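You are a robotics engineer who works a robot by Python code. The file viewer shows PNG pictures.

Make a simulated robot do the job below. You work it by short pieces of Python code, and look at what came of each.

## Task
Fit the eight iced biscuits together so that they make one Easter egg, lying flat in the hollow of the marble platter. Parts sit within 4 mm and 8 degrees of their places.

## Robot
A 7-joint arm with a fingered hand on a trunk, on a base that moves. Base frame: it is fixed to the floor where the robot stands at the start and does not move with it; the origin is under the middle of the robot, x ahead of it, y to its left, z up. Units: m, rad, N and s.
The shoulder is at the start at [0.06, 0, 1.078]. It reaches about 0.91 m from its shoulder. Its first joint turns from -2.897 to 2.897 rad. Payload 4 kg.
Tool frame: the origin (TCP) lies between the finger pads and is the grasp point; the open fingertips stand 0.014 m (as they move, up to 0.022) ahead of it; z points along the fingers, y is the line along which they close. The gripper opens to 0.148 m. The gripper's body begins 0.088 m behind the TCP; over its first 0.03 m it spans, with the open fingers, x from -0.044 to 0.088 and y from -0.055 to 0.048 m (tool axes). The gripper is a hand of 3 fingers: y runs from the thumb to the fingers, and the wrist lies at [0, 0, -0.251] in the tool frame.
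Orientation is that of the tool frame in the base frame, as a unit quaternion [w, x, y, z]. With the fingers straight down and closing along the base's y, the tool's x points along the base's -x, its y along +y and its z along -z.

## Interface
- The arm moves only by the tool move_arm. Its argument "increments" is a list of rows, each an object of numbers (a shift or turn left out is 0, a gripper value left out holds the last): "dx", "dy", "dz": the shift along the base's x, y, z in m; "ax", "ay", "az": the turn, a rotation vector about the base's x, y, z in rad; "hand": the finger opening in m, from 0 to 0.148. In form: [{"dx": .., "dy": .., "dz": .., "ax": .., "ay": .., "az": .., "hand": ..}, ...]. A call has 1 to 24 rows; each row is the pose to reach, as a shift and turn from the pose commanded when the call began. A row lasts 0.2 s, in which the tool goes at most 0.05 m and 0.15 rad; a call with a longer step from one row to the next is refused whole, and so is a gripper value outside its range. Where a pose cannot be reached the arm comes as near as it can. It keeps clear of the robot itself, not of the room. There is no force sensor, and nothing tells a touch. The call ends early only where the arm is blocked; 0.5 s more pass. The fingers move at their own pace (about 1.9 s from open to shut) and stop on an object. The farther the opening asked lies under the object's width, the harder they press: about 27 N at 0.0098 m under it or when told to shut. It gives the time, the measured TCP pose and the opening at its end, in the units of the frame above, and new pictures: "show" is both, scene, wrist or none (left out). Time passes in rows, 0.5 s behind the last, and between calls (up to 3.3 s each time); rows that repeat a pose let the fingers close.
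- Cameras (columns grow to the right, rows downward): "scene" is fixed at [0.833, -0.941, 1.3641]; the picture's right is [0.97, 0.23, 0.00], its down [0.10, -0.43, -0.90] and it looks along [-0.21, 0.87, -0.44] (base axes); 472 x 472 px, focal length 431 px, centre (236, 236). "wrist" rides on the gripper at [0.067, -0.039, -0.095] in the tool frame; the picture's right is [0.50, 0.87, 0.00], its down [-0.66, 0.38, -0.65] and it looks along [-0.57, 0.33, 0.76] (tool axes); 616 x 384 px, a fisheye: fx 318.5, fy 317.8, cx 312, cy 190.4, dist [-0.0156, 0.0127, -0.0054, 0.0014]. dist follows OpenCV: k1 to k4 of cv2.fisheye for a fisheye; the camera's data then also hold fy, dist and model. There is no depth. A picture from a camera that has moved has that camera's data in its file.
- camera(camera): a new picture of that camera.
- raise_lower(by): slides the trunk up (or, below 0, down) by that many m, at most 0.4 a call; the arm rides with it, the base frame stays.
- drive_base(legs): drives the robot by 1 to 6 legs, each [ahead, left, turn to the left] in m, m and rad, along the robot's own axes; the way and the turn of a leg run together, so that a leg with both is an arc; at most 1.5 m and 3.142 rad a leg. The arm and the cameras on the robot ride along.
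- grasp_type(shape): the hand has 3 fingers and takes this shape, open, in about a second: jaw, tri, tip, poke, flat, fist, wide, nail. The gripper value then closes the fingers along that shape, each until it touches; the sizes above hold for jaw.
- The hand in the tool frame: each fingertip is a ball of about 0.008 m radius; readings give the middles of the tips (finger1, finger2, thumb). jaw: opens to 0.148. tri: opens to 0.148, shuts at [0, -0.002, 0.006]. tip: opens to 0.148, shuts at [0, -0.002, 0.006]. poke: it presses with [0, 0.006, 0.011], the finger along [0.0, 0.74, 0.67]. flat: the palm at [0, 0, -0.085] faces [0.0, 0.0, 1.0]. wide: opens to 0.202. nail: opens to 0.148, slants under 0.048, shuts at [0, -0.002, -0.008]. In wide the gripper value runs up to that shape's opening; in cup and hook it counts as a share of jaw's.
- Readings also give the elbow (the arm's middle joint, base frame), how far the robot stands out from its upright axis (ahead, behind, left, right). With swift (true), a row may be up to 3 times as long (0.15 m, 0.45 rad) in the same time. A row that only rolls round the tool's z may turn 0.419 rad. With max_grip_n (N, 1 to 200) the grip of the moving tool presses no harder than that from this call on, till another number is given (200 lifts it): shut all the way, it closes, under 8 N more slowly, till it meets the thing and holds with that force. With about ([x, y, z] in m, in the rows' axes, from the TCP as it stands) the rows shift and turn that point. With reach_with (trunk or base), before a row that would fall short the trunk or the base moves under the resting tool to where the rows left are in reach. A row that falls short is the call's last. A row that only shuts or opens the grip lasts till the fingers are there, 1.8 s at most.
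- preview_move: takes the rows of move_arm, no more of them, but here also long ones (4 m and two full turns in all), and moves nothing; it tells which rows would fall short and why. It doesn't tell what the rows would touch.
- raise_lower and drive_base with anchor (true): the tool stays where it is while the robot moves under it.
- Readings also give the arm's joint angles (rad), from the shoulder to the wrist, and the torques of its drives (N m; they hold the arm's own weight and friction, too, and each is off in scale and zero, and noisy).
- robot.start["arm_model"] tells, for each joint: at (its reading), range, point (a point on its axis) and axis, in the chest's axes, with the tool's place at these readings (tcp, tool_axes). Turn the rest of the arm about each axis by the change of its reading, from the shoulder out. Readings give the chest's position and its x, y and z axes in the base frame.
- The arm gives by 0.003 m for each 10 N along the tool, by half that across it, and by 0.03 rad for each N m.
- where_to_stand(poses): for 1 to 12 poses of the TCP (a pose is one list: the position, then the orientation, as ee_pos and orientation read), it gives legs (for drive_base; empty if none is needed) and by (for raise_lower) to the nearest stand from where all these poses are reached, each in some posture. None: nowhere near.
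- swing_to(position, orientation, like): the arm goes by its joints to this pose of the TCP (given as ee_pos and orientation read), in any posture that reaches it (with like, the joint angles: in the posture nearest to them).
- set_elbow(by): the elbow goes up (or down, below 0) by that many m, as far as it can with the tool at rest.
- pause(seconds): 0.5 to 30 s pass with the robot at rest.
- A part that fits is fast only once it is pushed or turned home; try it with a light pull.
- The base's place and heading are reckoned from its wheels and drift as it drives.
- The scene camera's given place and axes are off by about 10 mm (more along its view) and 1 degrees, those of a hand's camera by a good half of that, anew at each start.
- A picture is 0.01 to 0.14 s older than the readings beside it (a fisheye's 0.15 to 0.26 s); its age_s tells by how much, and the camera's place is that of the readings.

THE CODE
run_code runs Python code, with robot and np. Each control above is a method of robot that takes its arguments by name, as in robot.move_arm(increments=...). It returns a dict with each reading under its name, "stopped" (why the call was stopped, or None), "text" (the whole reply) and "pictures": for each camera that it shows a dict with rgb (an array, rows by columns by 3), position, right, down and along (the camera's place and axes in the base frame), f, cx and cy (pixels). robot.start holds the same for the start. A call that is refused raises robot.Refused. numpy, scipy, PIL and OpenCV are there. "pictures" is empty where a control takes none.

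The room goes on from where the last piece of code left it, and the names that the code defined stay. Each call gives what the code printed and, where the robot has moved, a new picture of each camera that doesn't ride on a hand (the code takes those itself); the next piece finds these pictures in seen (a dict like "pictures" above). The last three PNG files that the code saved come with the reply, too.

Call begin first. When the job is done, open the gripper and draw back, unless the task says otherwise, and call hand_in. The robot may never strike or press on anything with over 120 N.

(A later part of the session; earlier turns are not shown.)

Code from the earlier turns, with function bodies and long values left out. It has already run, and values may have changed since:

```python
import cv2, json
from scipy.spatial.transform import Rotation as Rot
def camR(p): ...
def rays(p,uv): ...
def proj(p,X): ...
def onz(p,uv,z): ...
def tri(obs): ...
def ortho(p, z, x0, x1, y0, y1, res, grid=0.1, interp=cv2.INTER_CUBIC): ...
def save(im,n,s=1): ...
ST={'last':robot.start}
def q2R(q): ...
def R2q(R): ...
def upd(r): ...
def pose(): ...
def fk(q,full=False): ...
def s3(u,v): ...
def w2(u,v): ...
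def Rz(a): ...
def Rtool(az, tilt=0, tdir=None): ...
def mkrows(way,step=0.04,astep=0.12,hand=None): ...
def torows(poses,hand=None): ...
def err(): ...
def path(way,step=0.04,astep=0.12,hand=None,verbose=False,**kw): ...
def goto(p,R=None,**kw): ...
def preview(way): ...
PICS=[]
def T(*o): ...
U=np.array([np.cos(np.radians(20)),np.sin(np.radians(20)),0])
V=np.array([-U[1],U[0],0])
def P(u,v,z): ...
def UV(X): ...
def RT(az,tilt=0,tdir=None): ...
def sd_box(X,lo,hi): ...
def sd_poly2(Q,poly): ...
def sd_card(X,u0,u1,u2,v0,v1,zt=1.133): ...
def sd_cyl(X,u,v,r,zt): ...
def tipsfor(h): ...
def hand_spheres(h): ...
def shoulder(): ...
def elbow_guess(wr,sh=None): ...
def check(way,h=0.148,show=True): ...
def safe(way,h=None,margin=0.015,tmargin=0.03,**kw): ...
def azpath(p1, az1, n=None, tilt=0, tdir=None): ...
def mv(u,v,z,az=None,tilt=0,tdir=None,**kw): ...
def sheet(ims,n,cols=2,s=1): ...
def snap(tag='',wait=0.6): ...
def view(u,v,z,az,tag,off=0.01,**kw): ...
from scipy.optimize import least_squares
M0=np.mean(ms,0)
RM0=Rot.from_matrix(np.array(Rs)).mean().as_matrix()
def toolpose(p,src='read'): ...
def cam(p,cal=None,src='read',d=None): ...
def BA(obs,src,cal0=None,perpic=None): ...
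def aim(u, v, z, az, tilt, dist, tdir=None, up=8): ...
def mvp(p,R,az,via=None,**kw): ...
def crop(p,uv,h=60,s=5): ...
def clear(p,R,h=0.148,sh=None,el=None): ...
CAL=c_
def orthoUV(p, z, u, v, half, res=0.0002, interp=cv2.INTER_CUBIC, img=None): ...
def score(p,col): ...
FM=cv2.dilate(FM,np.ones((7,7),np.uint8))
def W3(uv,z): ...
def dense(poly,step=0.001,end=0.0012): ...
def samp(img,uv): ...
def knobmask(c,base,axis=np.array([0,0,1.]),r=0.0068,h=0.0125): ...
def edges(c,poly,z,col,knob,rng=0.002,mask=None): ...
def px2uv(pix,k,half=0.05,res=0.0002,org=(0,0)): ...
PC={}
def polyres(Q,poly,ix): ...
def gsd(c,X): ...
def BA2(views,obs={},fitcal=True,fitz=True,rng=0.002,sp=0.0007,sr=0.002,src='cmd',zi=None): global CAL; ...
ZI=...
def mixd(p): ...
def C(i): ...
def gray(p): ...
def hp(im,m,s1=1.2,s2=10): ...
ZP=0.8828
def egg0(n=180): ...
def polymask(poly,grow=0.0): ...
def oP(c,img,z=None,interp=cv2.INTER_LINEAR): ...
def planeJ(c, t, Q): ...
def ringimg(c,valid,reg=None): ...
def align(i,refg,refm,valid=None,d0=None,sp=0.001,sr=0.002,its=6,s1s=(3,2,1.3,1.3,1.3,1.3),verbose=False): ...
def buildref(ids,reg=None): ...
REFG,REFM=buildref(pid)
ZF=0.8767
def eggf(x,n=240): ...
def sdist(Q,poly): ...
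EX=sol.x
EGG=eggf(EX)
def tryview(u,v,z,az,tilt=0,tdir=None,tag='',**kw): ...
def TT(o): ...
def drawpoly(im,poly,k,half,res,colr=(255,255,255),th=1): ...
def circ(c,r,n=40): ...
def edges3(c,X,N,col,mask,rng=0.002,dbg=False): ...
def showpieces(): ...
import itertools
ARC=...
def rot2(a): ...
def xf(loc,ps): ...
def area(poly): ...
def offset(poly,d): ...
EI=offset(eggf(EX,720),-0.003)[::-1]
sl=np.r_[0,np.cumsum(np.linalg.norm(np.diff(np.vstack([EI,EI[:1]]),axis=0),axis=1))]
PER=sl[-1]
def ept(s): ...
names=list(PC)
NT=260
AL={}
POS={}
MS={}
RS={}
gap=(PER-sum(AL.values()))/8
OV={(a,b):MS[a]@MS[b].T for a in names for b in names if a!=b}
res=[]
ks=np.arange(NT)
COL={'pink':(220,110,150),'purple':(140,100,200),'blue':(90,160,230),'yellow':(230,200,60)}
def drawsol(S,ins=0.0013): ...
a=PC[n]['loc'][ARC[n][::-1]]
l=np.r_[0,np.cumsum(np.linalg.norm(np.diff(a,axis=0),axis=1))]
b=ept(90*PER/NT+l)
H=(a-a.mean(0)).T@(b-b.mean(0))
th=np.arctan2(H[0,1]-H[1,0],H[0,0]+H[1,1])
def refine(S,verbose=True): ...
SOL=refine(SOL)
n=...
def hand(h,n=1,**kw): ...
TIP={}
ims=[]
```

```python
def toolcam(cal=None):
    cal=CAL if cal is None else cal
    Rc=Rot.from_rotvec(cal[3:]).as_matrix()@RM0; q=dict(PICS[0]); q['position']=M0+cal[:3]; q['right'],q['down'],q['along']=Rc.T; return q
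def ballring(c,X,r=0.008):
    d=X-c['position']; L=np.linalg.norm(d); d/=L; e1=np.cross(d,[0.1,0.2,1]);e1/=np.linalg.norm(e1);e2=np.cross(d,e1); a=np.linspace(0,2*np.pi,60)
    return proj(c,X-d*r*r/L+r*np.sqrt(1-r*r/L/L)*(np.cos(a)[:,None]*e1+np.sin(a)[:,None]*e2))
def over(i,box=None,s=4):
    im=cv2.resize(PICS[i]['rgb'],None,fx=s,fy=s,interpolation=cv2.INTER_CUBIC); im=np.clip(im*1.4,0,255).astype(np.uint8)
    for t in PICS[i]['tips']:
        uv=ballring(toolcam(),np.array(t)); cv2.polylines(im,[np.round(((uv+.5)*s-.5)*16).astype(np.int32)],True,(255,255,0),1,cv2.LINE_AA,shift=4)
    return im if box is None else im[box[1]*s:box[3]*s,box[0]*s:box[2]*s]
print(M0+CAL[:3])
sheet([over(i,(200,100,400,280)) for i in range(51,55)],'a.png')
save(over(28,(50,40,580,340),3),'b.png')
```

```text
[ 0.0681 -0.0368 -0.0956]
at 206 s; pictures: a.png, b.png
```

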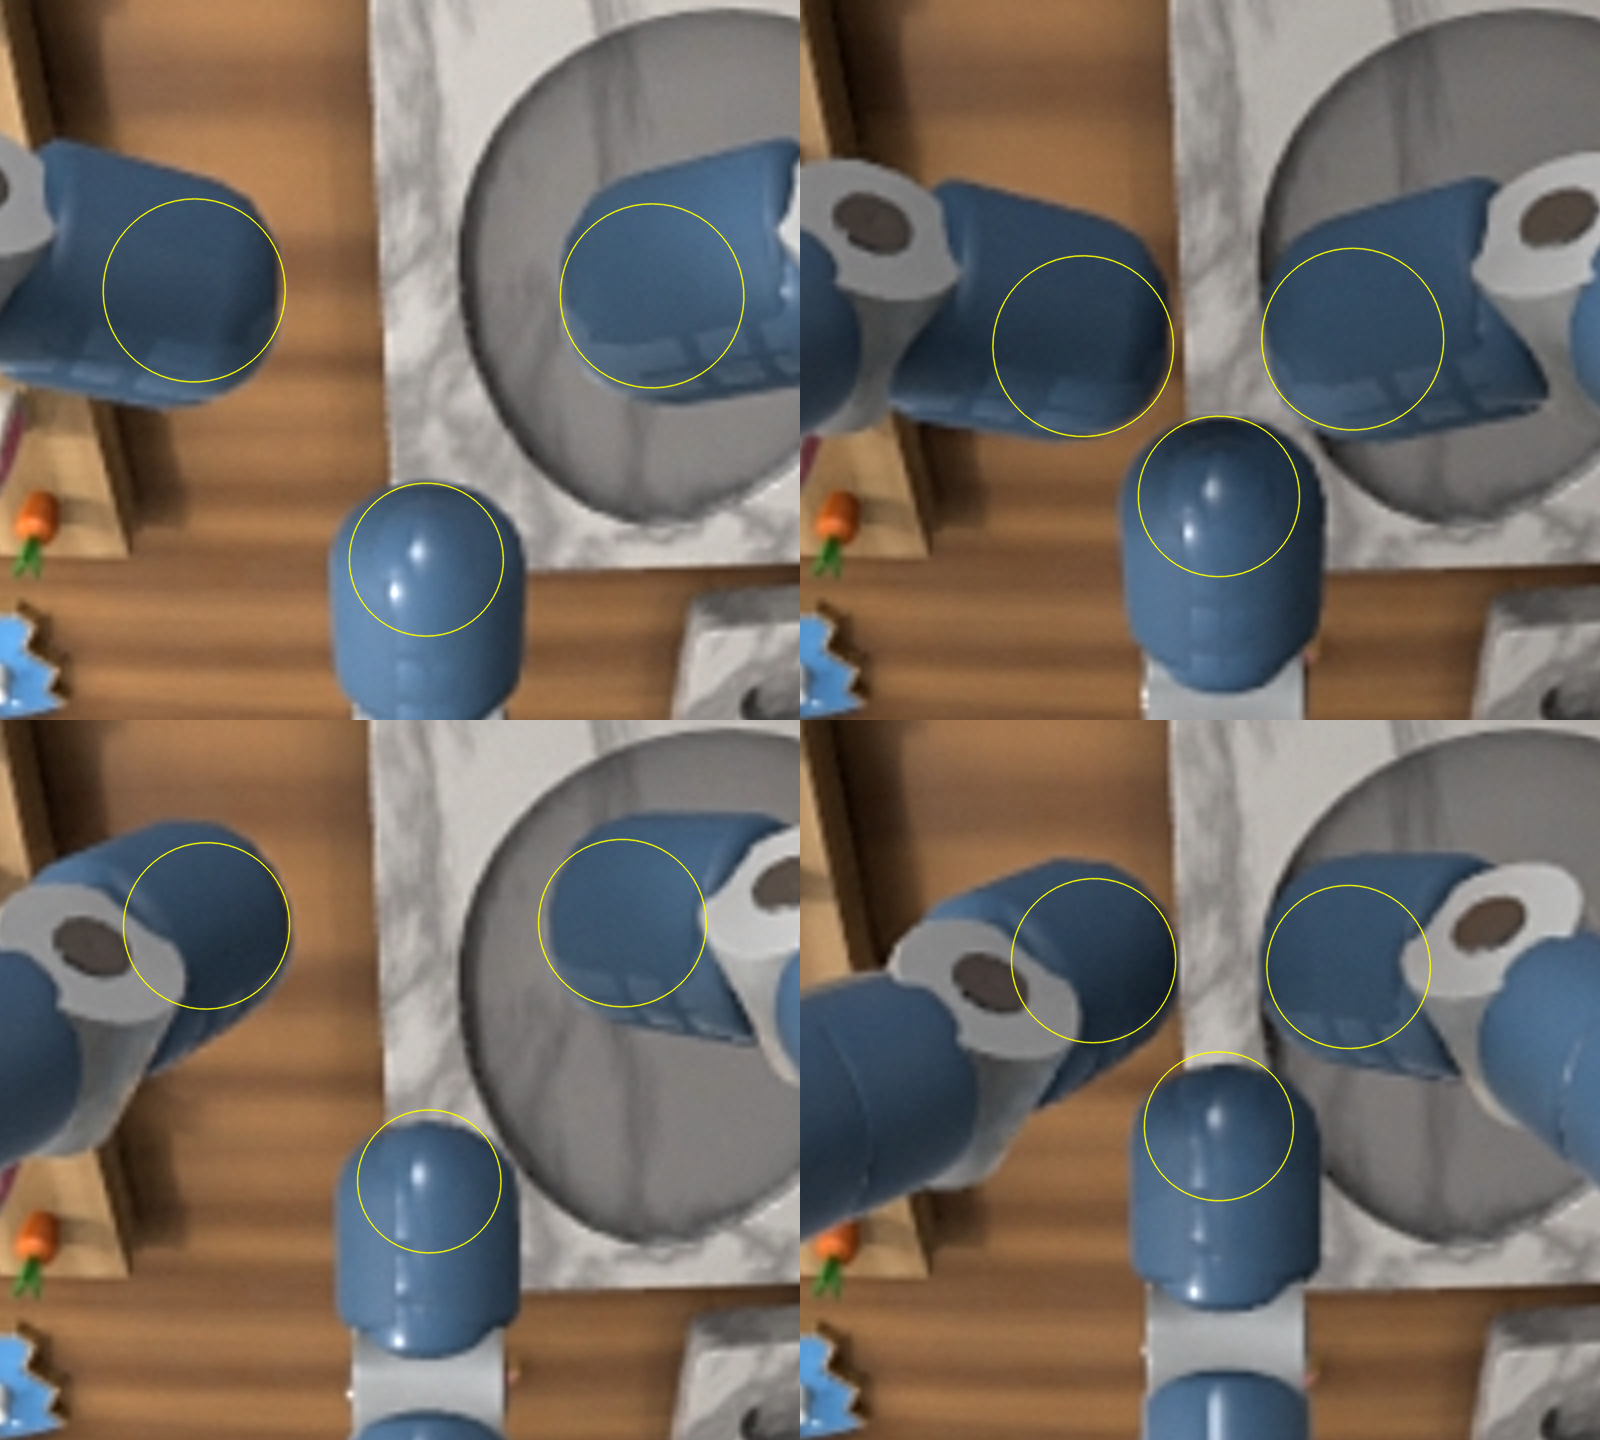

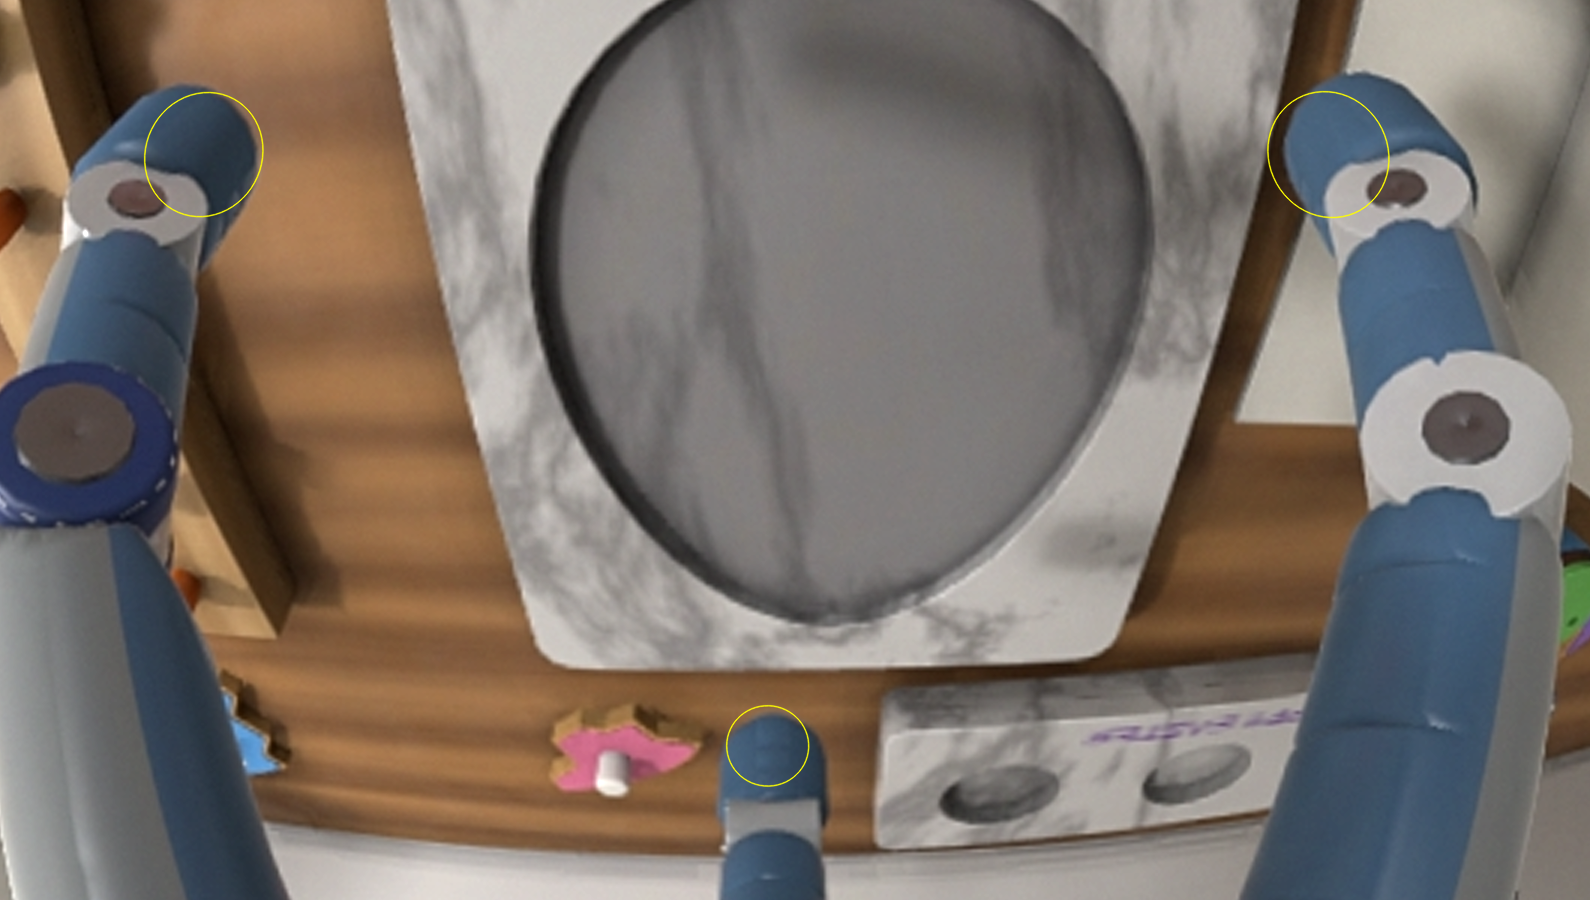

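```python
hand(0.03,2)
def jac(q=None):
    q=np.array(ST['last']['joint angles'] if q is None else q); p,R,pts,axs=fk(q,True)
    return np.cross(axs,p-pts).T, axs.T
def tau(): return np.array(ST['last']['joint torques'])
def fz(t0):
    J,_=jac(); jz=J[2]; w=np.array([0,1,1,1,0,0,0.]); return -float((w*jz)@(tau()-t0)/((w*jz)@jz))
mv(0.68,-0.19,0.93,0,h=0.03); mv(0.68,-0.19,0.900,0,h=0.03,tmargin=0.005,step=0.01)
goto(P(0.68,-0.19,0.898)); t0=tau()
for z in np.arange(0.897,0.8865,-0.001):
    r=goto(P(0.68,-0.19,z)); F=fz(t0)
    print(round(z,4),'ee',r['ee_pos'][2],'tips z',np.array(r['fingertips'])[:,2]*1000,'w',r['grip_width'],'tau',tau(),'F %.1f'%F)
    if F>4: break
a=snap('touch')
goto(P(0.68,-0.19,0.93),step=0.02)
save(over(a['id'],(150,50,470,300),4),'a.png')
```

```text
0.897 ee 0.896 tips z [5.5 7.3 6.3] w 0.0306 tau [  0.05 -17.64  -1.02  -4.89  -0.01  -0.04  -0.02] F 0.1
0.896 ee 0.8957 tips z [5.5 7.3 6.3] w 0.0306 tau [ -0.07 -17.48  -1.02  -5.15  -0.02  -0.04   0.  ] F 0.1
0.895 ee 0.8932 tips z [5.5 7.3 6.3] w 0.0306 tau [  0.05 -17.74  -1.02  -5.02  -0.01  -0.03  -0.02] F -0.2
0.894 ee 0.8939 tips z [5.5 7.3 6.3] w 0.0306 tau [  0.06 -17.27  -0.92  -4.75   0.02  -0.02  -0.05] F 0.8
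0.893 ee 0.8921 tips z [5.5 7.3 6.3] w 0.0306 tau [  0.03 -17.74  -1.02  -5.09   0.    -0.06  -0.01] F -0.2
0.892 ee 0.8916 tips z [5.5 7.3 6.3] w 0.0306 tau [  0.18 -18.01  -1.06  -4.78   0.01   0.01  -0.04] F -0.4
0.891 ee 0.8912 tips z [5.5 7.3 6.3] w 0.0306 tau [  0.39 -17.6   -0.99  -4.68  -0.04   0.05  -0.05] F 0.3
0.89 ee 0.891 tips z [5.5 7.3 6.3] w 0.0306 tau [  0.44 -15.92  -0.94  -4.56  -0.03  -0.19  -0.01] F 3.1
0.889 ee 0.8909 tips z [5.5 6.  6.3] w 0.0306 tau [ -0.07 -15.27  -0.9   -3.47  -0.03  -0.12  -0.01] F 5.0
at 216 s; pictures: scene, a.png
```

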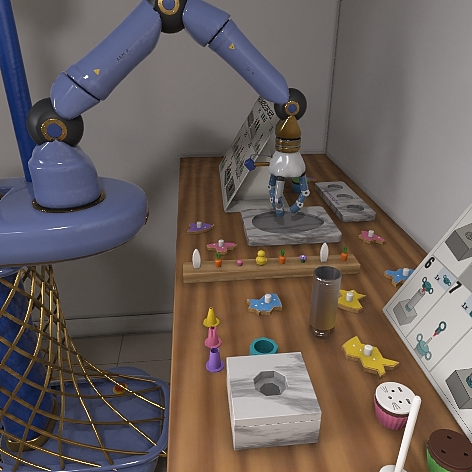

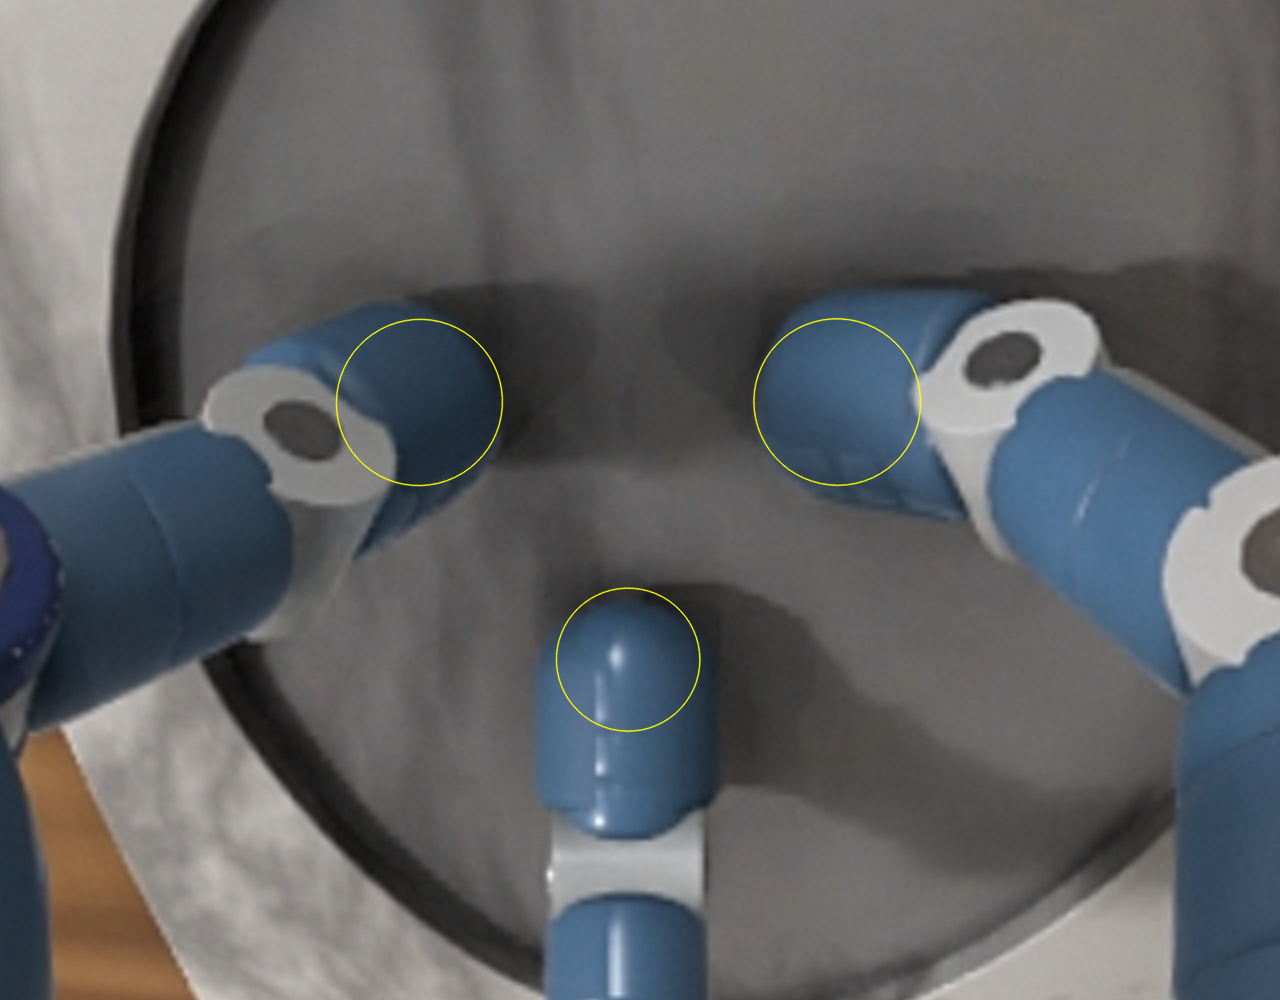

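```python
def mkmask(pls,d=7):
    m=np.zeros((384,616),np.uint8)
    for pl in pls: cv2.fillPoly(m,[np.array(pl,np.int32)],1)
    return cv2.dilate(m,np.ones((d,d),np.uint8))
FM30=mkmask([[(93,384),(93,200),(97,175),(125,162),(150,168),(198,146),(218,131),(250,124),(266,130),(273,146),(271,162),(260,176),(240,188),(228,200),(165,231),(160,235),(185,384)],
[(338,152),(342,134),(358,124),(390,123),(415,126),(424,137),(470,168),(490,173),(505,190),(520,250),(526,330),(522,384),(438,384),(440,300),(441,225),(400,185),(385,182),(355,178),(342,166)],
[(284,384),(283,225),(290,208),(306,200),(322,207),(330,225),(331,384)]],9)
FM12=mkmask([[(103,384),(113,240),(122,185),(150,167),(175,172),(222,156),(240,141),(268,134),(286,140),(295,158),(292,175),(278,188),(262,195),(250,207),(195,238),(185,250),(190,384)],
[(315,160),(320,143),(335,133),(365,133),(392,137),(397,147),(440,172),(465,175),(482,190),(503,260),(520,340),(515,384),(432,384),(422,300),(417,232),(370,192),(335,188),(320,178)],
[(282,384),(282,210),(290,192),(306,185),(323,192),(331,210),(332,384)]],9)
def fmask(p):
    t=np.array(p['tips']); r=np.linalg.norm(t[:,:2],axis=1).mean()
    return FM if r>0.06 else FM30 if r>0.0185 else FM12
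def validof(p):
    v=(1-fmask(p)).astype(np.float32); v[:3]=0;v[-3:]=0;v[:,:3]=0;v[:,-3:]=0; return v
BUV=np.stack([U,V,[0,0,1.]],1)
def T6(x):
    # x: u,v,z,yaw,tilt about u,tilt about v -> rotation and origin (knob foot on the icing) in the base frame
    return BUV@Rot.from_rotvec([x[4],x[5],0]).as_matrix()@Rot.from_euler('z',x[3]).as_matrix(),BUV@np.array(x[:3])
def X6(R,t):
    M=BUV.T@R; zz=M[:,2]; ax=np.cross([0,0,1.],zz); s=np.linalg.norm(ax); rv=ax/max(s,1e-12)*np.arcsin(min(s,1)); Y=Rot.from_rotvec(rv).as_matrix().T@M
    return np.r_[BUV.T@t,np.arctan2(Y[1,0],Y[0,0]),rv[:2]]
def f6(x): return 'u %.4f v %.4f z %.4f yaw %.2f tilt %.2f %.2f'%(*x[:3],*np.degrees(x[3:6]))
def fit(c,n,x0,sz=0.0007,st=0.003,rngs=(0.004,0.002,0.001),mask=None,verbose=True,sxy=0.005,syaw=0.1):
    pc=PC[n]; pts,ns,ix=dense(pc['loc'],0.0007); x=np.r_[x0,0.0]; x0=np.array(x0,float); m0=fmask(c) if mask is None else mask
    for rng in rngs:
        R,t=T6(x); X=pts@R[:,:2].T+t; N=ns@R[:,:2].T
        uv,idx=edges3(c,X,N,pc['col'],m0|knobmask(c,t,R[:,2]),rng)
        if len(uv)<12: print(n,'too few edge points',len(uv)); return None
        d=rays(c,uv); g=gsd(c,t)
        def f(x):
            R,t=T6(x); k=((t-c['position'])@R[:,2])/(d@R[:,2]); Q=(c['position']+d*k[:,None]-t)@R[:,:2]
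            r=((Q-pts[idx])*ns[idx]).sum(1)-x[6]
            return np.r_[r/(g*0.8),(x[:6]-x0)/np.array([sxy,sxy,sz,syaw,st,st]),x[6]/0.0002]
        s=least_squares(f,x,loss='soft_l1',f_scale=0.7 if rng<0.0015 else 2,x_scale=[1e-3]*3+[0.02]*3+[1e-3]); x=s.x
    r=s.fun[:len(uv)]*g*0.8; sd=np.sqrt(np.diag(np.linalg.inv(s.jac.T@s.jac)))
    ST['fit']=dict(uv=uv,x=x,sd=sd,r=r)
    if verbose: print(n,'pic',c['id'],f6(x),'| n %d rms %.2f bias %.2f sd'%(len(uv),r.std()*1e3,x[6]*1e3),np.round(np.r_[sd[:3]*1e3,np.degrees(sd[3:6])],2))
    return x[:6]
def overlay(c,items,box=None,s=3,extra=(),gain=1.3,mask=False):
    im=np.clip(cv2.resize(c['rgb'],None,fx=s,fy=s,interpolation=cv2.INTER_CUBIC)*gain,0,255).astype(np.uint8)
    def pl(X,colr):
        X=np.vstack([a+(b-a)*np.linspace(0,1,4,endpoint=False)[:,None] for a,b in zip(X,np.roll(X,-1,0))])
        cv2.polylines(im,[np.round(((proj(c,X)+.5)*s-.5)*16).astype(np.int32)],True,colr,1,cv2.LINE_AA,shift=4)
    for n,x,colr in items:
        R,t=T6(x); pl(PC[n]['loc']@R[:,:2].T+t,colr); pl(circ([0,0],0.006,20)@R[:,:2].T+t+R[:,2]*0.012,colr)
    for X,colr in extra: pl(X,colr)
    if mask:
        for ct in cv2.findContours(cv2.resize(fmask(c),None,fx=s,fy=s,interpolation=cv2.INTER_NEAREST),cv2.RETR_LIST,cv2.CHAIN_APPROX_NONE)[0]: cv2.polylines(im,[ct],True,(255,128,0),1)
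    return im if box is None else im[box[1]*s:box[3]*s,box[0]*s:box[2]*s]
def look(tag=''):
    p=snap(tag); p['d']=mixd(p); return cam(p,src='cmd')
def tpose(c):
    p=PICS[c['id']]; t,R=p['cmd']; d=p['d']; return t+d[:3],Rot.from_rotvec(d[3:]).as_matrix()@R
def intool(c,x):
    t,R=tpose(c); Rp,tp=T6(x); return R.T@Rp,R.T@(tp-t)
def xof(n): ps=PC[n]['pose']; return np.array([ps[0],ps[1],ZI,ps[2],0,0])
n='pink'; k=PC[n]['pose']
mv(0.60,-0.23,0.96,45,h=0.03); mv(k[0],k[1],0.94,90,h=0.03); mv(k[0],k[1],0.905,90,h=0.03,tmargin=0.01,step=0.02)
c=look('hover'); x=fit(c,n,xof(n)); print('in tool',intool(c,x)[1]*1000)
save(overlay(c,[(n,x,(0,255,0))],(130,10,480,290),4,mask=True),'a.png')
```

```text
pink pic 56 u 0.5165 v -0.2675 z 0.8707 yaw 0.32 tilt 0.14 -0.00 | n 93 rms 0.11 bias 0.15 sd [0.13 0.59 1.04 0.45 0.3  0.17]
in tool [-0.5538 -1.1863 33.9168]
at 221 s; pictures: scene, a.png
```

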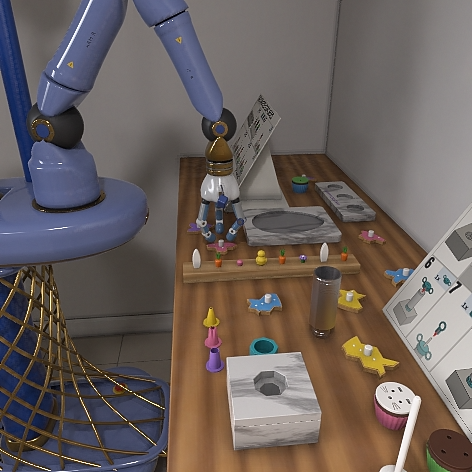

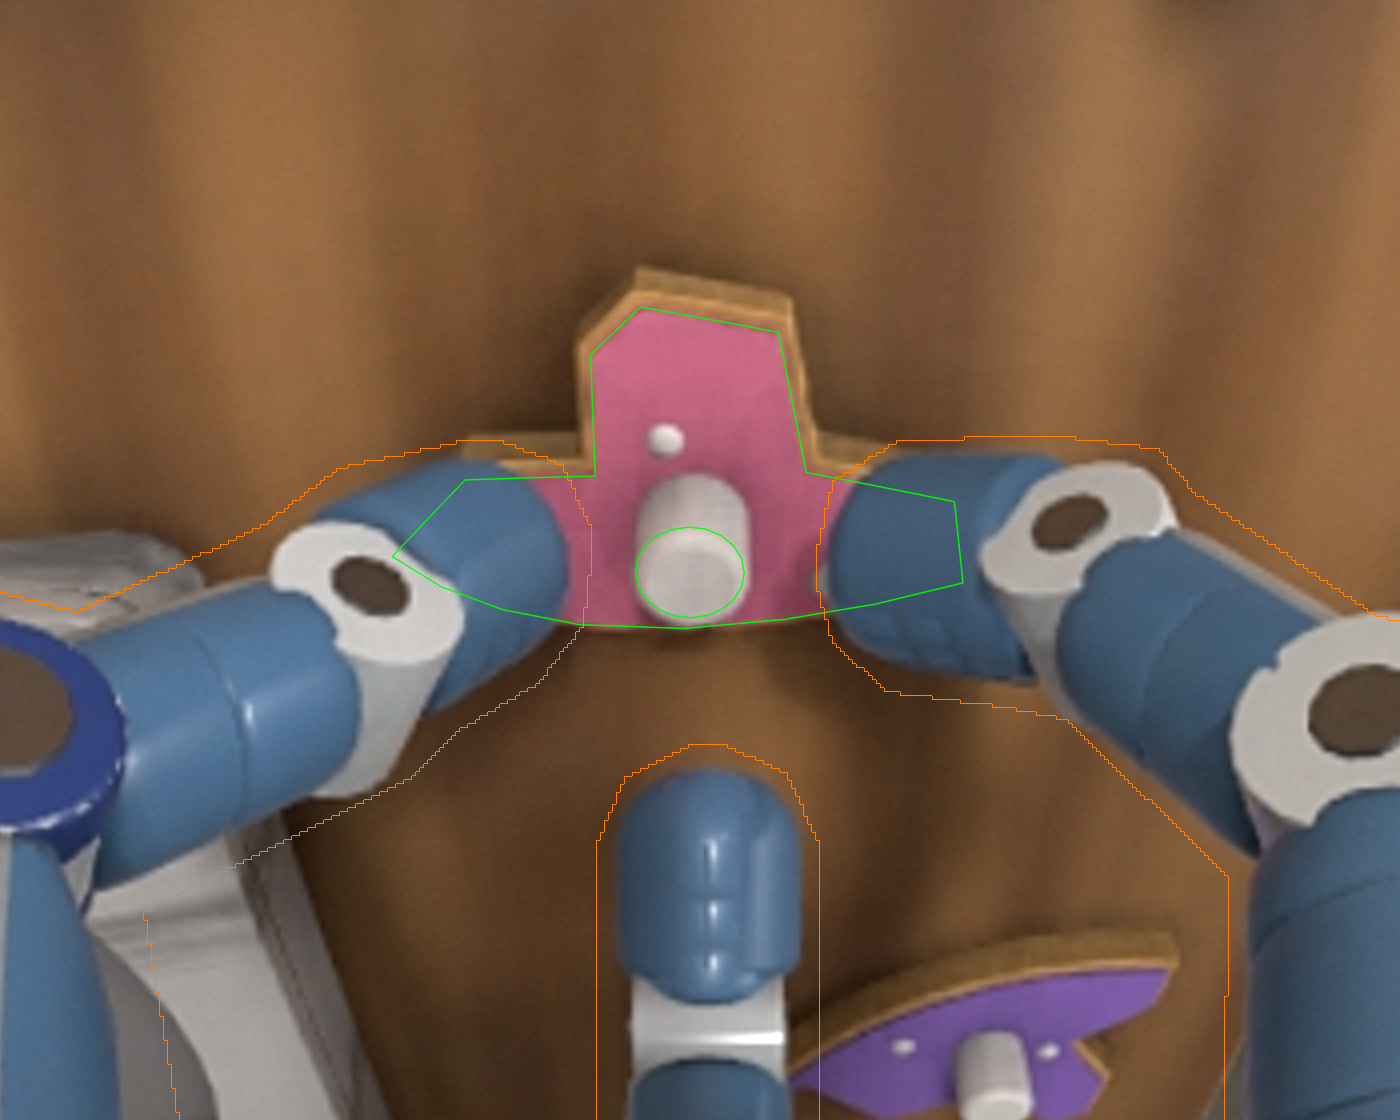

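```python
DOTS={'pink':[(303,237),(207,332)],'purple':[(762,172),(744,307)],'blue':[(1233,178),(1281,306),(1305,370)],'yellow':[(113,670),(172,704)],'yellow2':[(821,718),(705,788),(647,823)],'blue2':[(1242,631),(1262,834)],'pink2':[(297,1159)],'purple2':[(706,1197),(772,1315)]}
for n in DOTS: PC[n]['dots']=px2uv(np.array(DOTS[n])%500,(0,0))
def rate(n,az,yaw=None):
    yaw=PC[n]['pose'][2] if yaw is None else yaw
    t=P(0,0,0.0153); R=RT(az); q=dict(PICS[0]); Rc=R@Rot.from_rotvec(CAL[3:]).as_matrix()@RM0; q['position']=t+R@(M0+CAL[:3]); q['right'],q['down'],q['along']=Rc.T
    pts,ns,ix=dense(PC[n]['loc'],0.0007); pts=pts@rot2(yaw).T; ns=ns@rot2(yaw).T
    m=(FM12|knobmask(q,np.zeros(3))).astype(np.float32); ok=np.ones(len(pts),bool)
    for s in [-0.001,0,0.001]: ok&=samp(m,proj(q,W3(pts+s*ns,0)))==0
    p_,n_=pts[ok],ns[ok]; cu=UV(q['position'])
    A=np.c_[n_,n_[:,1]*p_[:,0]-n_[:,0]*p_[:,1],((p_-cu[:2])*n_).sum(1)/cu[2],np.ones(len(p_))]/0.0003
    cov=np.linalg.inv(A.T@A+np.diag([1,1,1,1/0.0005**2,1/0.0002**2])); sd=np.sqrt(np.diag(cov))
    tips=0.014*np.array([[np.cos(a),np.sin(a)] for a in np.radians(az+np.array([0,120,240]))])
    dd=np.linalg.norm(tips[:,None]-(PC[n]['dots']@rot2(yaw).T)[None],axis=-1).min()
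    return ok.sum(),np.degrees(sd[2]),np.hypot(sd[0],sd[1])*1e3,dd*1e3
def table(n,sh=None,azs=range(-220,115,15)):
    ps=PC[n]['pose']; rot=(np.degrees(SOL[n][2]-ps[2])+180)%360-180; print(n,'turn',round(rot,1))
    for az in azs:
        k,sy,sp_,dd=rate(n,az)
        c1=[clear(P(ps[0],ps[1],z),RT(az),0.03,sh) for z in (0.885,0.92,0.96,1.0)]; c2=[clear(P(*SOL[n][:2],z),RT(az+rot),0.03,sh) for z in (0.9,0.93,0.96)]
        mn=lambda cs:min((v,k) for c in cs for k,v in c.items() if k not in('table','reach'))
        print('  az %4d -> %4d  n %3d sdyaw %.2f sdpos %.2f dot %.1f  pick %.3f %-7s place %.3f %s'%(az,az+rot,k,sy,sp_,dd,*mn(c1),*mn(c2)))
table('pink')
```

```text
pink turn -44.0
  az -220 -> -264  n  97 sdyaw 0.14 sdpos 0.26 dot 5.8  pick 0.045 rack    place 0.049 card1
  az -205 -> -249  n  75 sdyaw 0.18 sdpos 0.29 dot 3.5  pick 0.044 rack    place 0.047 card1
  az -190 -> -234  n  59 sdyaw 0.47 sdpos 0.35 dot 3.4  pick 0.046 rack    place 0.048 tray
  az -175 -> -219  n  61 sdyaw 0.27 sdpos 0.29 dot 5.6  pick 0.051 rack    place 0.050 tray
  az -160 -> -204  n  68 sdyaw 0.18 sdpos 0.28 dot 8.4  pick 0.059 rack    place 0.054 tray
  az -145 -> -189  n  68 sdyaw 0.20 sdpos 0.30 dot 11.3  pick 0.062 rack    place 0.055 card1
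  az -130 -> -174  n  61 sdyaw 0.26 sdpos 0.35 dot 11.5  pick 0.054 rack    place 0.055 card1
  az -115 -> -159  n  53 sdyaw 0.25 sdpos 0.36 dot 8.6  pick 0.048 rack    place 0.055 card1
  az -100 -> -144  n  25 sdyaw 1.12 sdpos 0.78 dot 5.8  pick 0.045 rack    place 0.049 card1
  az  -85 -> -129  n  24 sdyaw 0.47 sdpos 0.47 dot 3.5  pick 0.044 rack    place 0.047 card1
  az  -70 -> -114  n  54 sdyaw 0.26 sdpos 0.37 dot 3.4  pick 0.046 rack    place 0.048 tray
  az  -55 ->  -99  n  60 sdyaw 0.23 sdpos 0.32 dot 5.6  pick 0.051 rack    place 0.033 card1
  az  -40 ->  -84  n  82 sdyaw 0.11 sdpos 0.26 dot 8.4  pick 0.059 rack    place 0.012 card1
  az  -25 ->  -69  n  73 sdyaw 0.11 sdpos 0.25 dot 11.3  pick 0.062 rack    place -0.005 card1
  az  -10 ->  -54  n  66 sdyaw 0.23 sdpos 0.27 dot 11.5  pick 0.054 rack    place -0.002 card1
  az    5 ->  -39  n  58 sdyaw 0.30 sdpos 0.29 dot 8.6  pick 0.048 rack    place 0.013 card1
  az   20 ->  -24  n  68 sdyaw 0.18 sdpos 0.27 dot 5.8  pick 0.045 rack    place 0.032 card1
  az   35 ->   -9  n  92 sdyaw 0.11 sdpos 0.25 dot 3.5  pick 0.044 rack    place 0.047 card1
  az   50 ->    5  n  73 sdyaw 0.18 sdpos 0.28 dot 3.4  pick 0.046 rack    place 0.048 tray
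  az   65 ->   20  n  49 sdyaw 0.65 sdpos 0.36 dot 5.6  pick 0.041 rack    place 0.050 tray
  az   80 ->   35  n  43 sdyaw 0.83 sdpos 0.39 dot 8.4  pick 0.040 rack    place 0.054 tray
  az   95 ->   50  n  44 sdyaw 0.88 sdpos 0.40 dot 11.3  pick 0.040 rack    place 0.055 card1
  az  110 ->   65  n  46 sdyaw 0.74 sdpos 0.38 dot 11.5  pick 0.041 rack    place 0.055 card1
at 221 s; pictures: none, as the robot has not moved
```

```python
ZG=0.0143
def approach(n,az,h=0.03,zhover=0.905,sh=None):
    ps=PC[n]['pose']
    mv(ps[0],ps[1],zhover,az,h=h,tmargin=0.01,step=0.02,margin=0.012)
    c=look('hover'); x=fit(c,n,xof(n),rngs=(0.005,0.003,0.0015,0.001),sz=0.0005); e=intool(c,x)[1]; print('in tool',e*1000)
    p,R=ST['cmd']; dxy=R@np.array([e[0],e[1],0]); p=p+dxy; p[2]=ZI+ZG+0.005
    goto(p,step=0.008); t0=tau()
    c=look('hover'); x=fit(c,n,x*[1,1,0,1,0,0]+[0,0,ZI,0,0,0],sz=0.0005); e=intool(c,x)[1]; print('in tool',e*1000,'err',*err())
    return c,x,e
n='pink'; k=PC[n]['pose']
mv(k[0],k[1],0.94,90,h=0.03,tmargin=0.01); mv(k[0],k[1],0.94,-150,h=0.03)
c,x,e=approach(n,-150)
save(overlay(c,[(n,x,(0,255,0))],(130,10,480,290),4,mask=True),'a.png')
```

```text
pink pic 57 u 0.5161 v -0.2680 z 0.8699 yaw 0.02 tilt -0.09 -0.01 | n 137 rms 0.12 bias 0.14 sd [0.22 0.11 0.42 0.14 0.23 0.16]
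in tool [ 1.3103  0.5384 35.3353]
pink pic 58 u 0.5155 v -0.2684 z 0.8703 yaw 0.01 tilt -0.42 0.03 | n 119 rms 0.12 bias 0.18 sd [0.32 0.17 0.54 0.13 0.37 0.17]
in tool [-0.5008  0.4334 19.1159] err [-1.0416 -0.4297 -0.2941] [ 0.2654 -0.1858  0.1487]
at 233 s; pictures: scene, a.png
```

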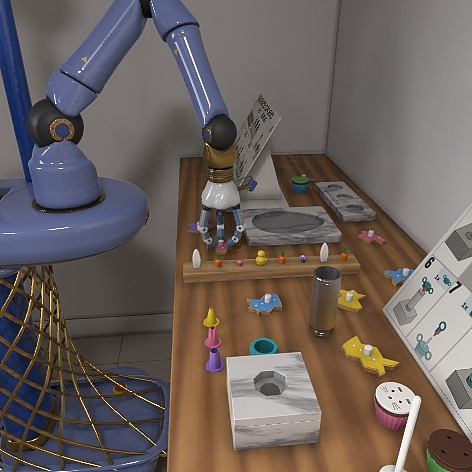

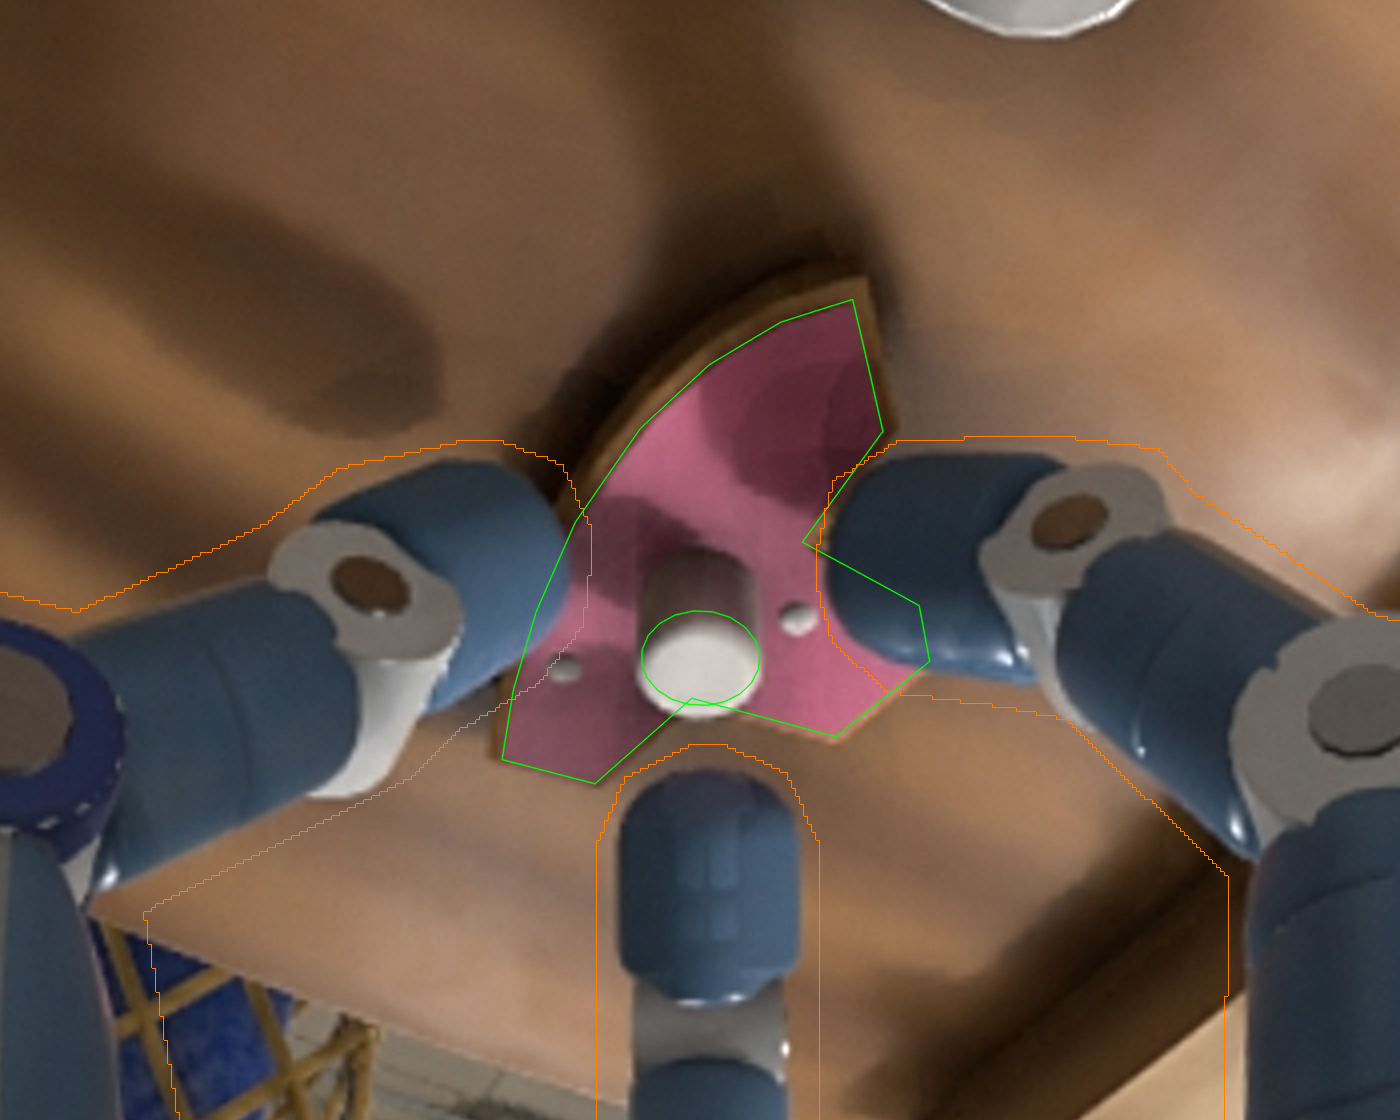

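```python
def grasp(n,c,x,e,gap=0.0011,force=8):
    p,R=ST['cmd']; p=p+R@np.array([e[0],e[1],0])*0.5; p[2]-=(e[2]-ZG-gap)
    t0=tau(); goto(p); print('z',round(p[2],4),'F %.1f'%fz(t0))
    r=hand(0.0,3,max_grip_n=force); print('width',r['grip_width'],(np.array(r['fingertips'])*1000).round(1).tolist(),'F %.1f'%fz(t0))
    c=look('grasp'); print('width',ST['last']['grip_width'],(np.array(ST['last']['fingertips'])*1000).round(1).tolist())
    x=fit(c,n,x*[1,1,0,1,0,0]+[0,0,ZI,0,0,0],sz=0.0004,st=0.004); print('in tool',intool(c,x)[1]*1000)
    return c,x
def held(c,n,rel,**kw):
    t,R=tpose(c); x0=X6(R@rel[0],t+R@rel[1]); x=fit(c,n,x0,**kw); r=intool(c,x)
    print('   in tool',r[1]*1000,'moved',(r[1]-rel[1])*1000,np.degrees(Rot.from_matrix(r[0]@rel[0].T).as_rotvec()))
    return x,r
c1,x1=grasp(n,c,x,e); rel1=intool(c1,x1)
p=ST['cmd'][0].copy(); goto(p+[0,0,0.02],step=0.006)
c2=look('lift'); print(ST['last']['grip_width'],ST['last']['fingertips']); x2,rel2=held(c2,n,rel1,sz=0.001,st=0.03)
sheet([overlay(c1,[(n,x1,(0,255,0))],(190,40,420,250),3,mask=True),overlay(c2,[(n,x2,(0,255,0))],(190,40,420,250),3)],'a.png')
```

```text
z 0.8855 F 1.7
width 0.0092 [[10.0, 6.3, 5.9], [-10.9, 6.0, 5.7], [-0.2, -10.4, 4.7]] F -0.3
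width 0.0092 [[10.0, 6.3, 5.9], [-10.9, 6.0, 5.7], [-0.2, -10.4, 4.7]]
pink pic 59 u 0.5153 v -0.2701 z 0.8700 yaw -0.85 tilt -0.04 0.03 | n 60 rms 0.12 bias 0.23 sd [0.27 0.21 0.43 0.3  0.24 0.23]
in tool [-0.793   1.6295 15.5898]
0.0092 [[0.01, 0.0063, 0.0059], [-0.0109, 0.006, 0.0057], [-0.0002, -0.0104, 0.0047]]
pink pic 60 u 0.5151 v -0.2707 z 0.8897 yaw -1.19 tilt -1.11 0.43 | n 60 rms 0.10 bias 0.02 sd [0.45 0.33 0.91 0.39 1.5  0.93]
   in tool [-0.6065  1.6003 15.6166] moved [ 0.1865 -0.0292  0.0268] [-1.047 -0.364  0.325]
at 237 s; pictures: scene, a.png
```

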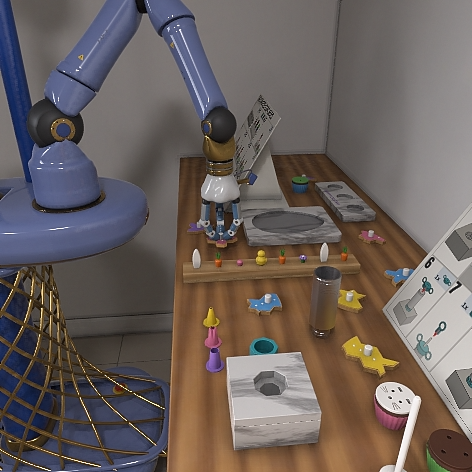

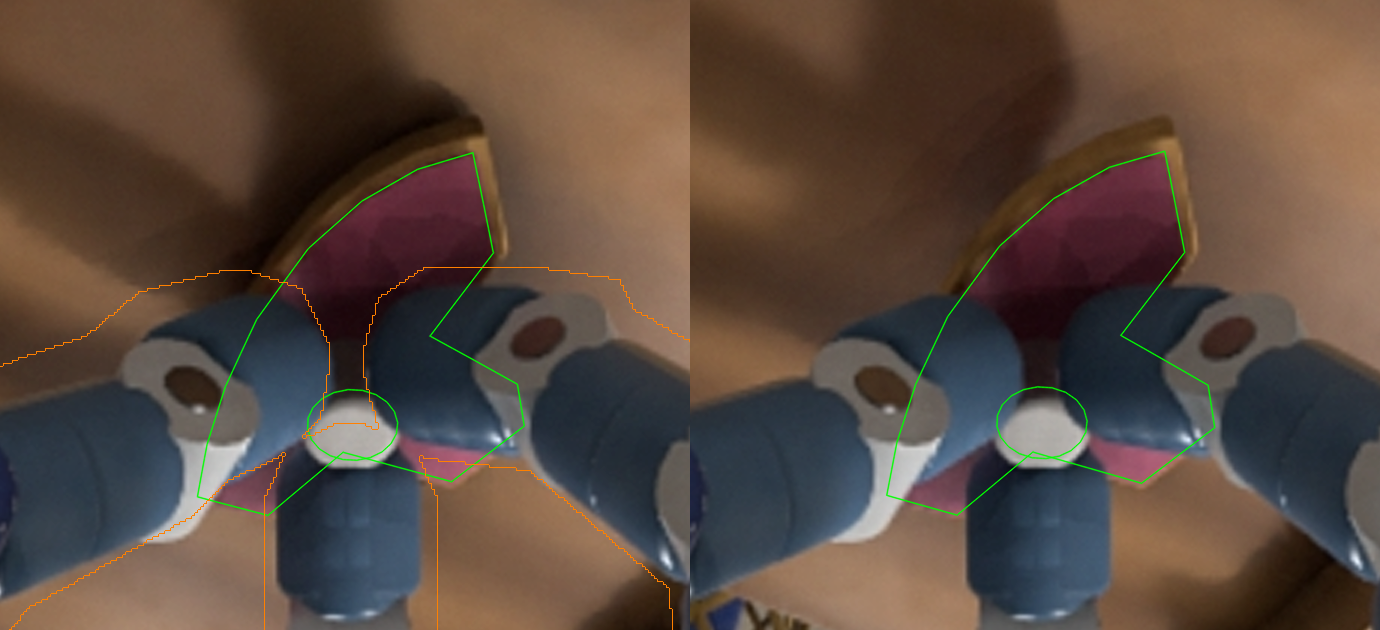

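```python
def cc(pl): return [(int(round(190+x/3)),int(round(40+y/3))) for x,y in pl]
L_=cc([(0,400),(120,355),(135,342),(150,340),(175,315),(235,295),(285,300),(315,322),(330,360),(328,400),(305,437),(250,475),(215,490),(190,535),(145,543),(0,600)])+[(186,250),(192,384),(100,384),(110,240),(120,183),(150,165),(178,170)]
R_=cc([(690,590),(640,545),(565,490),(530,465),(515,455),(440,442),(400,428),(378,400),(368,360),(378,318),(405,292),(450,286),(520,290),(545,293),(580,295),(608,325),(610,345),(690,385)])+[(465,172),(484,188),(505,260),(522,340),(518,384),(428,384),(418,300)]
M_=[(282,384)]+cc([(277,500),(290,468),(315,447),(385,447),(405,468),(420,500)])+[(332,384)]
FM12=mkmask([L_,R_,M_],3)
def knobmask(c,base,axis=np.array([0,0,1.]),r=0.0068,h=0.0135):
    a=np.linspace(0,2*np.pi,24,endpoint=False); e1=np.cross(axis,[0.3,1,0.1]);e1/=np.linalg.norm(e1);e2=np.cross(axis,e1)
    ring=base+r*(np.cos(a)[:,None]*e1+np.sin(a)[:,None]*e2)
    uv=proj(c,np.vstack([ring,ring+axis*h])); m=np.zeros((384,616),np.uint8)
    cv2.fillConvexPoly(m,cv2.convexHull(np.round(uv).astype(np.int32)),1); return cv2.dilate(m,np.ones((3,3),np.uint8))
def validof(p):
    v=(1-cv2.dilate(fmask(p),np.ones((7,7),np.uint8))).astype(np.float32); v[:3]=0;v[-3:]=0;v[:,:3]=0;v[:,-3:]=0; return v
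x1=fit(c1,n,x1*[1,1,0,1,0,0]+[0,0,ZI,0,0,0],sz=0.0004,st=0.004); rel1=intool(c1,x1)
x2,rel2=held(c2,n,rel1,sz=0.0004,st=0.01)
TH=0.0085
ZPL=ZF+TH   # icing height when lying in the hollow
def toolfor(rel,x):
    Rp,tp=T6(x); R=Rp@rel[0].T; return tp-R@rel[1],R
def xsol(n,z=None,bias=(0,0)): s=SOL[n]; return np.array([s[0]+bias[0],s[1]+bias[1],ZPL if z is None else z,s[2],0,0])
def azof(R,near):
    d=UV(R@np.array([-0.866,0.5,0])); a=np.degrees(np.arctan2(d[1],d[0])); return a+360*np.round((near-a)/360)
def piecemask(c,n,x,grow=0.004):
    R,t=T6(x); o=offset(PC[n]['loc'],0.002); m=np.zeros((384,616),np.uint8)
    for dz in np.linspace(0,-TH-0.001,4): cv2.fillPoly(m,[np.round(proj(c,o@R[:,:2].T+t+R[:,2]*dz)).astype(np.int32)],1)
    return cv2.dilate(m|knobmask(c,t,R[:,2]),np.ones((9,9),np.uint8))
PLACED={}
def reg(c,heldx=None,verbose=True,**kw):
    p=PICS[c['id']]; v=validof(p)
    for m,x in list(PLACED.items())+([heldx] if heldx else []): v=v*(1-piecemask(c,m,x))
    align(c['id'],REFG,REFM,valid=v.astype(np.float32),verbose=verbose,**kw); return cam(p,src='cmd')
def inworld(c,rel): t,R=tpose(c); return X6(R@rel[0],t+R@rel[1])
rel=rel2
p=ST['cmd'][0].copy(); p[2]=0.94; goto(p,step=0.02)
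pt,Rt=toolfor(rel,xsol(n,ZPL+0.04)); az=azof(Rt,-194); print(UV(pt),az)
safe([(pt,Rt)],h=0.012,step=0.025,astep=0.08); ST['az']=az
pt,Rt=toolfor(rel,xsol(n,ZPL+0.011)); goto(pt,Rt,step=0.012)
c=look('place'); c=reg(c,(n,inworld(c,rel))); x,rel=held(c,n,rel,sz=0.0003,st=0.008); print('off target',(x-xsol(n))[:3]*1000,np.degrees(x-xsol(n))[3:])
save(overlay(c,[(n,x,(0,255,0))],None,2,extra=[(W3(EGG,ZP),(255,255,0))],mask=True),'a.png')
```

```text
pink pic 59 u 0.5152 v -0.2702 z 0.8698 yaw -0.84 tilt 0.00 -0.04 | n 71 rms 0.16 bias 0.30 sd [0.25 0.19 0.4  0.27 0.23 0.23]
pink pic 60 u 0.5148 v -0.2708 z 0.8895 yaw -0.88 tilt -0.05 -0.12 | n 73 rms 0.16 bias 0.28 sd [0.26 0.19 0.4  0.3  0.55 0.48]
   in tool [-0.9361  1.7485 15.7768] moved [-0.0208  0.0456  0.0393] [-0.0168  0.1129  0.0308]
[ 0.764  -0.1485  0.941 ] -193.0937565803527
61 d [ 0.9569  0.7163 -0.9913] [-0.0273 -0.0303 -0.0007] ncc 0.784 n 36589
pink pic 61 u 0.7634 v -0.1488 z 0.8953 yaw -45.21 tilt 0.02 0.17 | n 83 rms 0.07 bias 0.29 sd [0.26 0.1  0.35 0.28 0.26 0.43]
   in tool [-0.8605  1.7702 15.6651] moved [ 0.0757  0.0218 -0.1117] [-0.0883 -0.1722  1.1897]
off target [ 1.1897  0.2683 10.1202] [-1.1902  0.0198  0.168 ]
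at 242 s; pictures: scene, a.png
```

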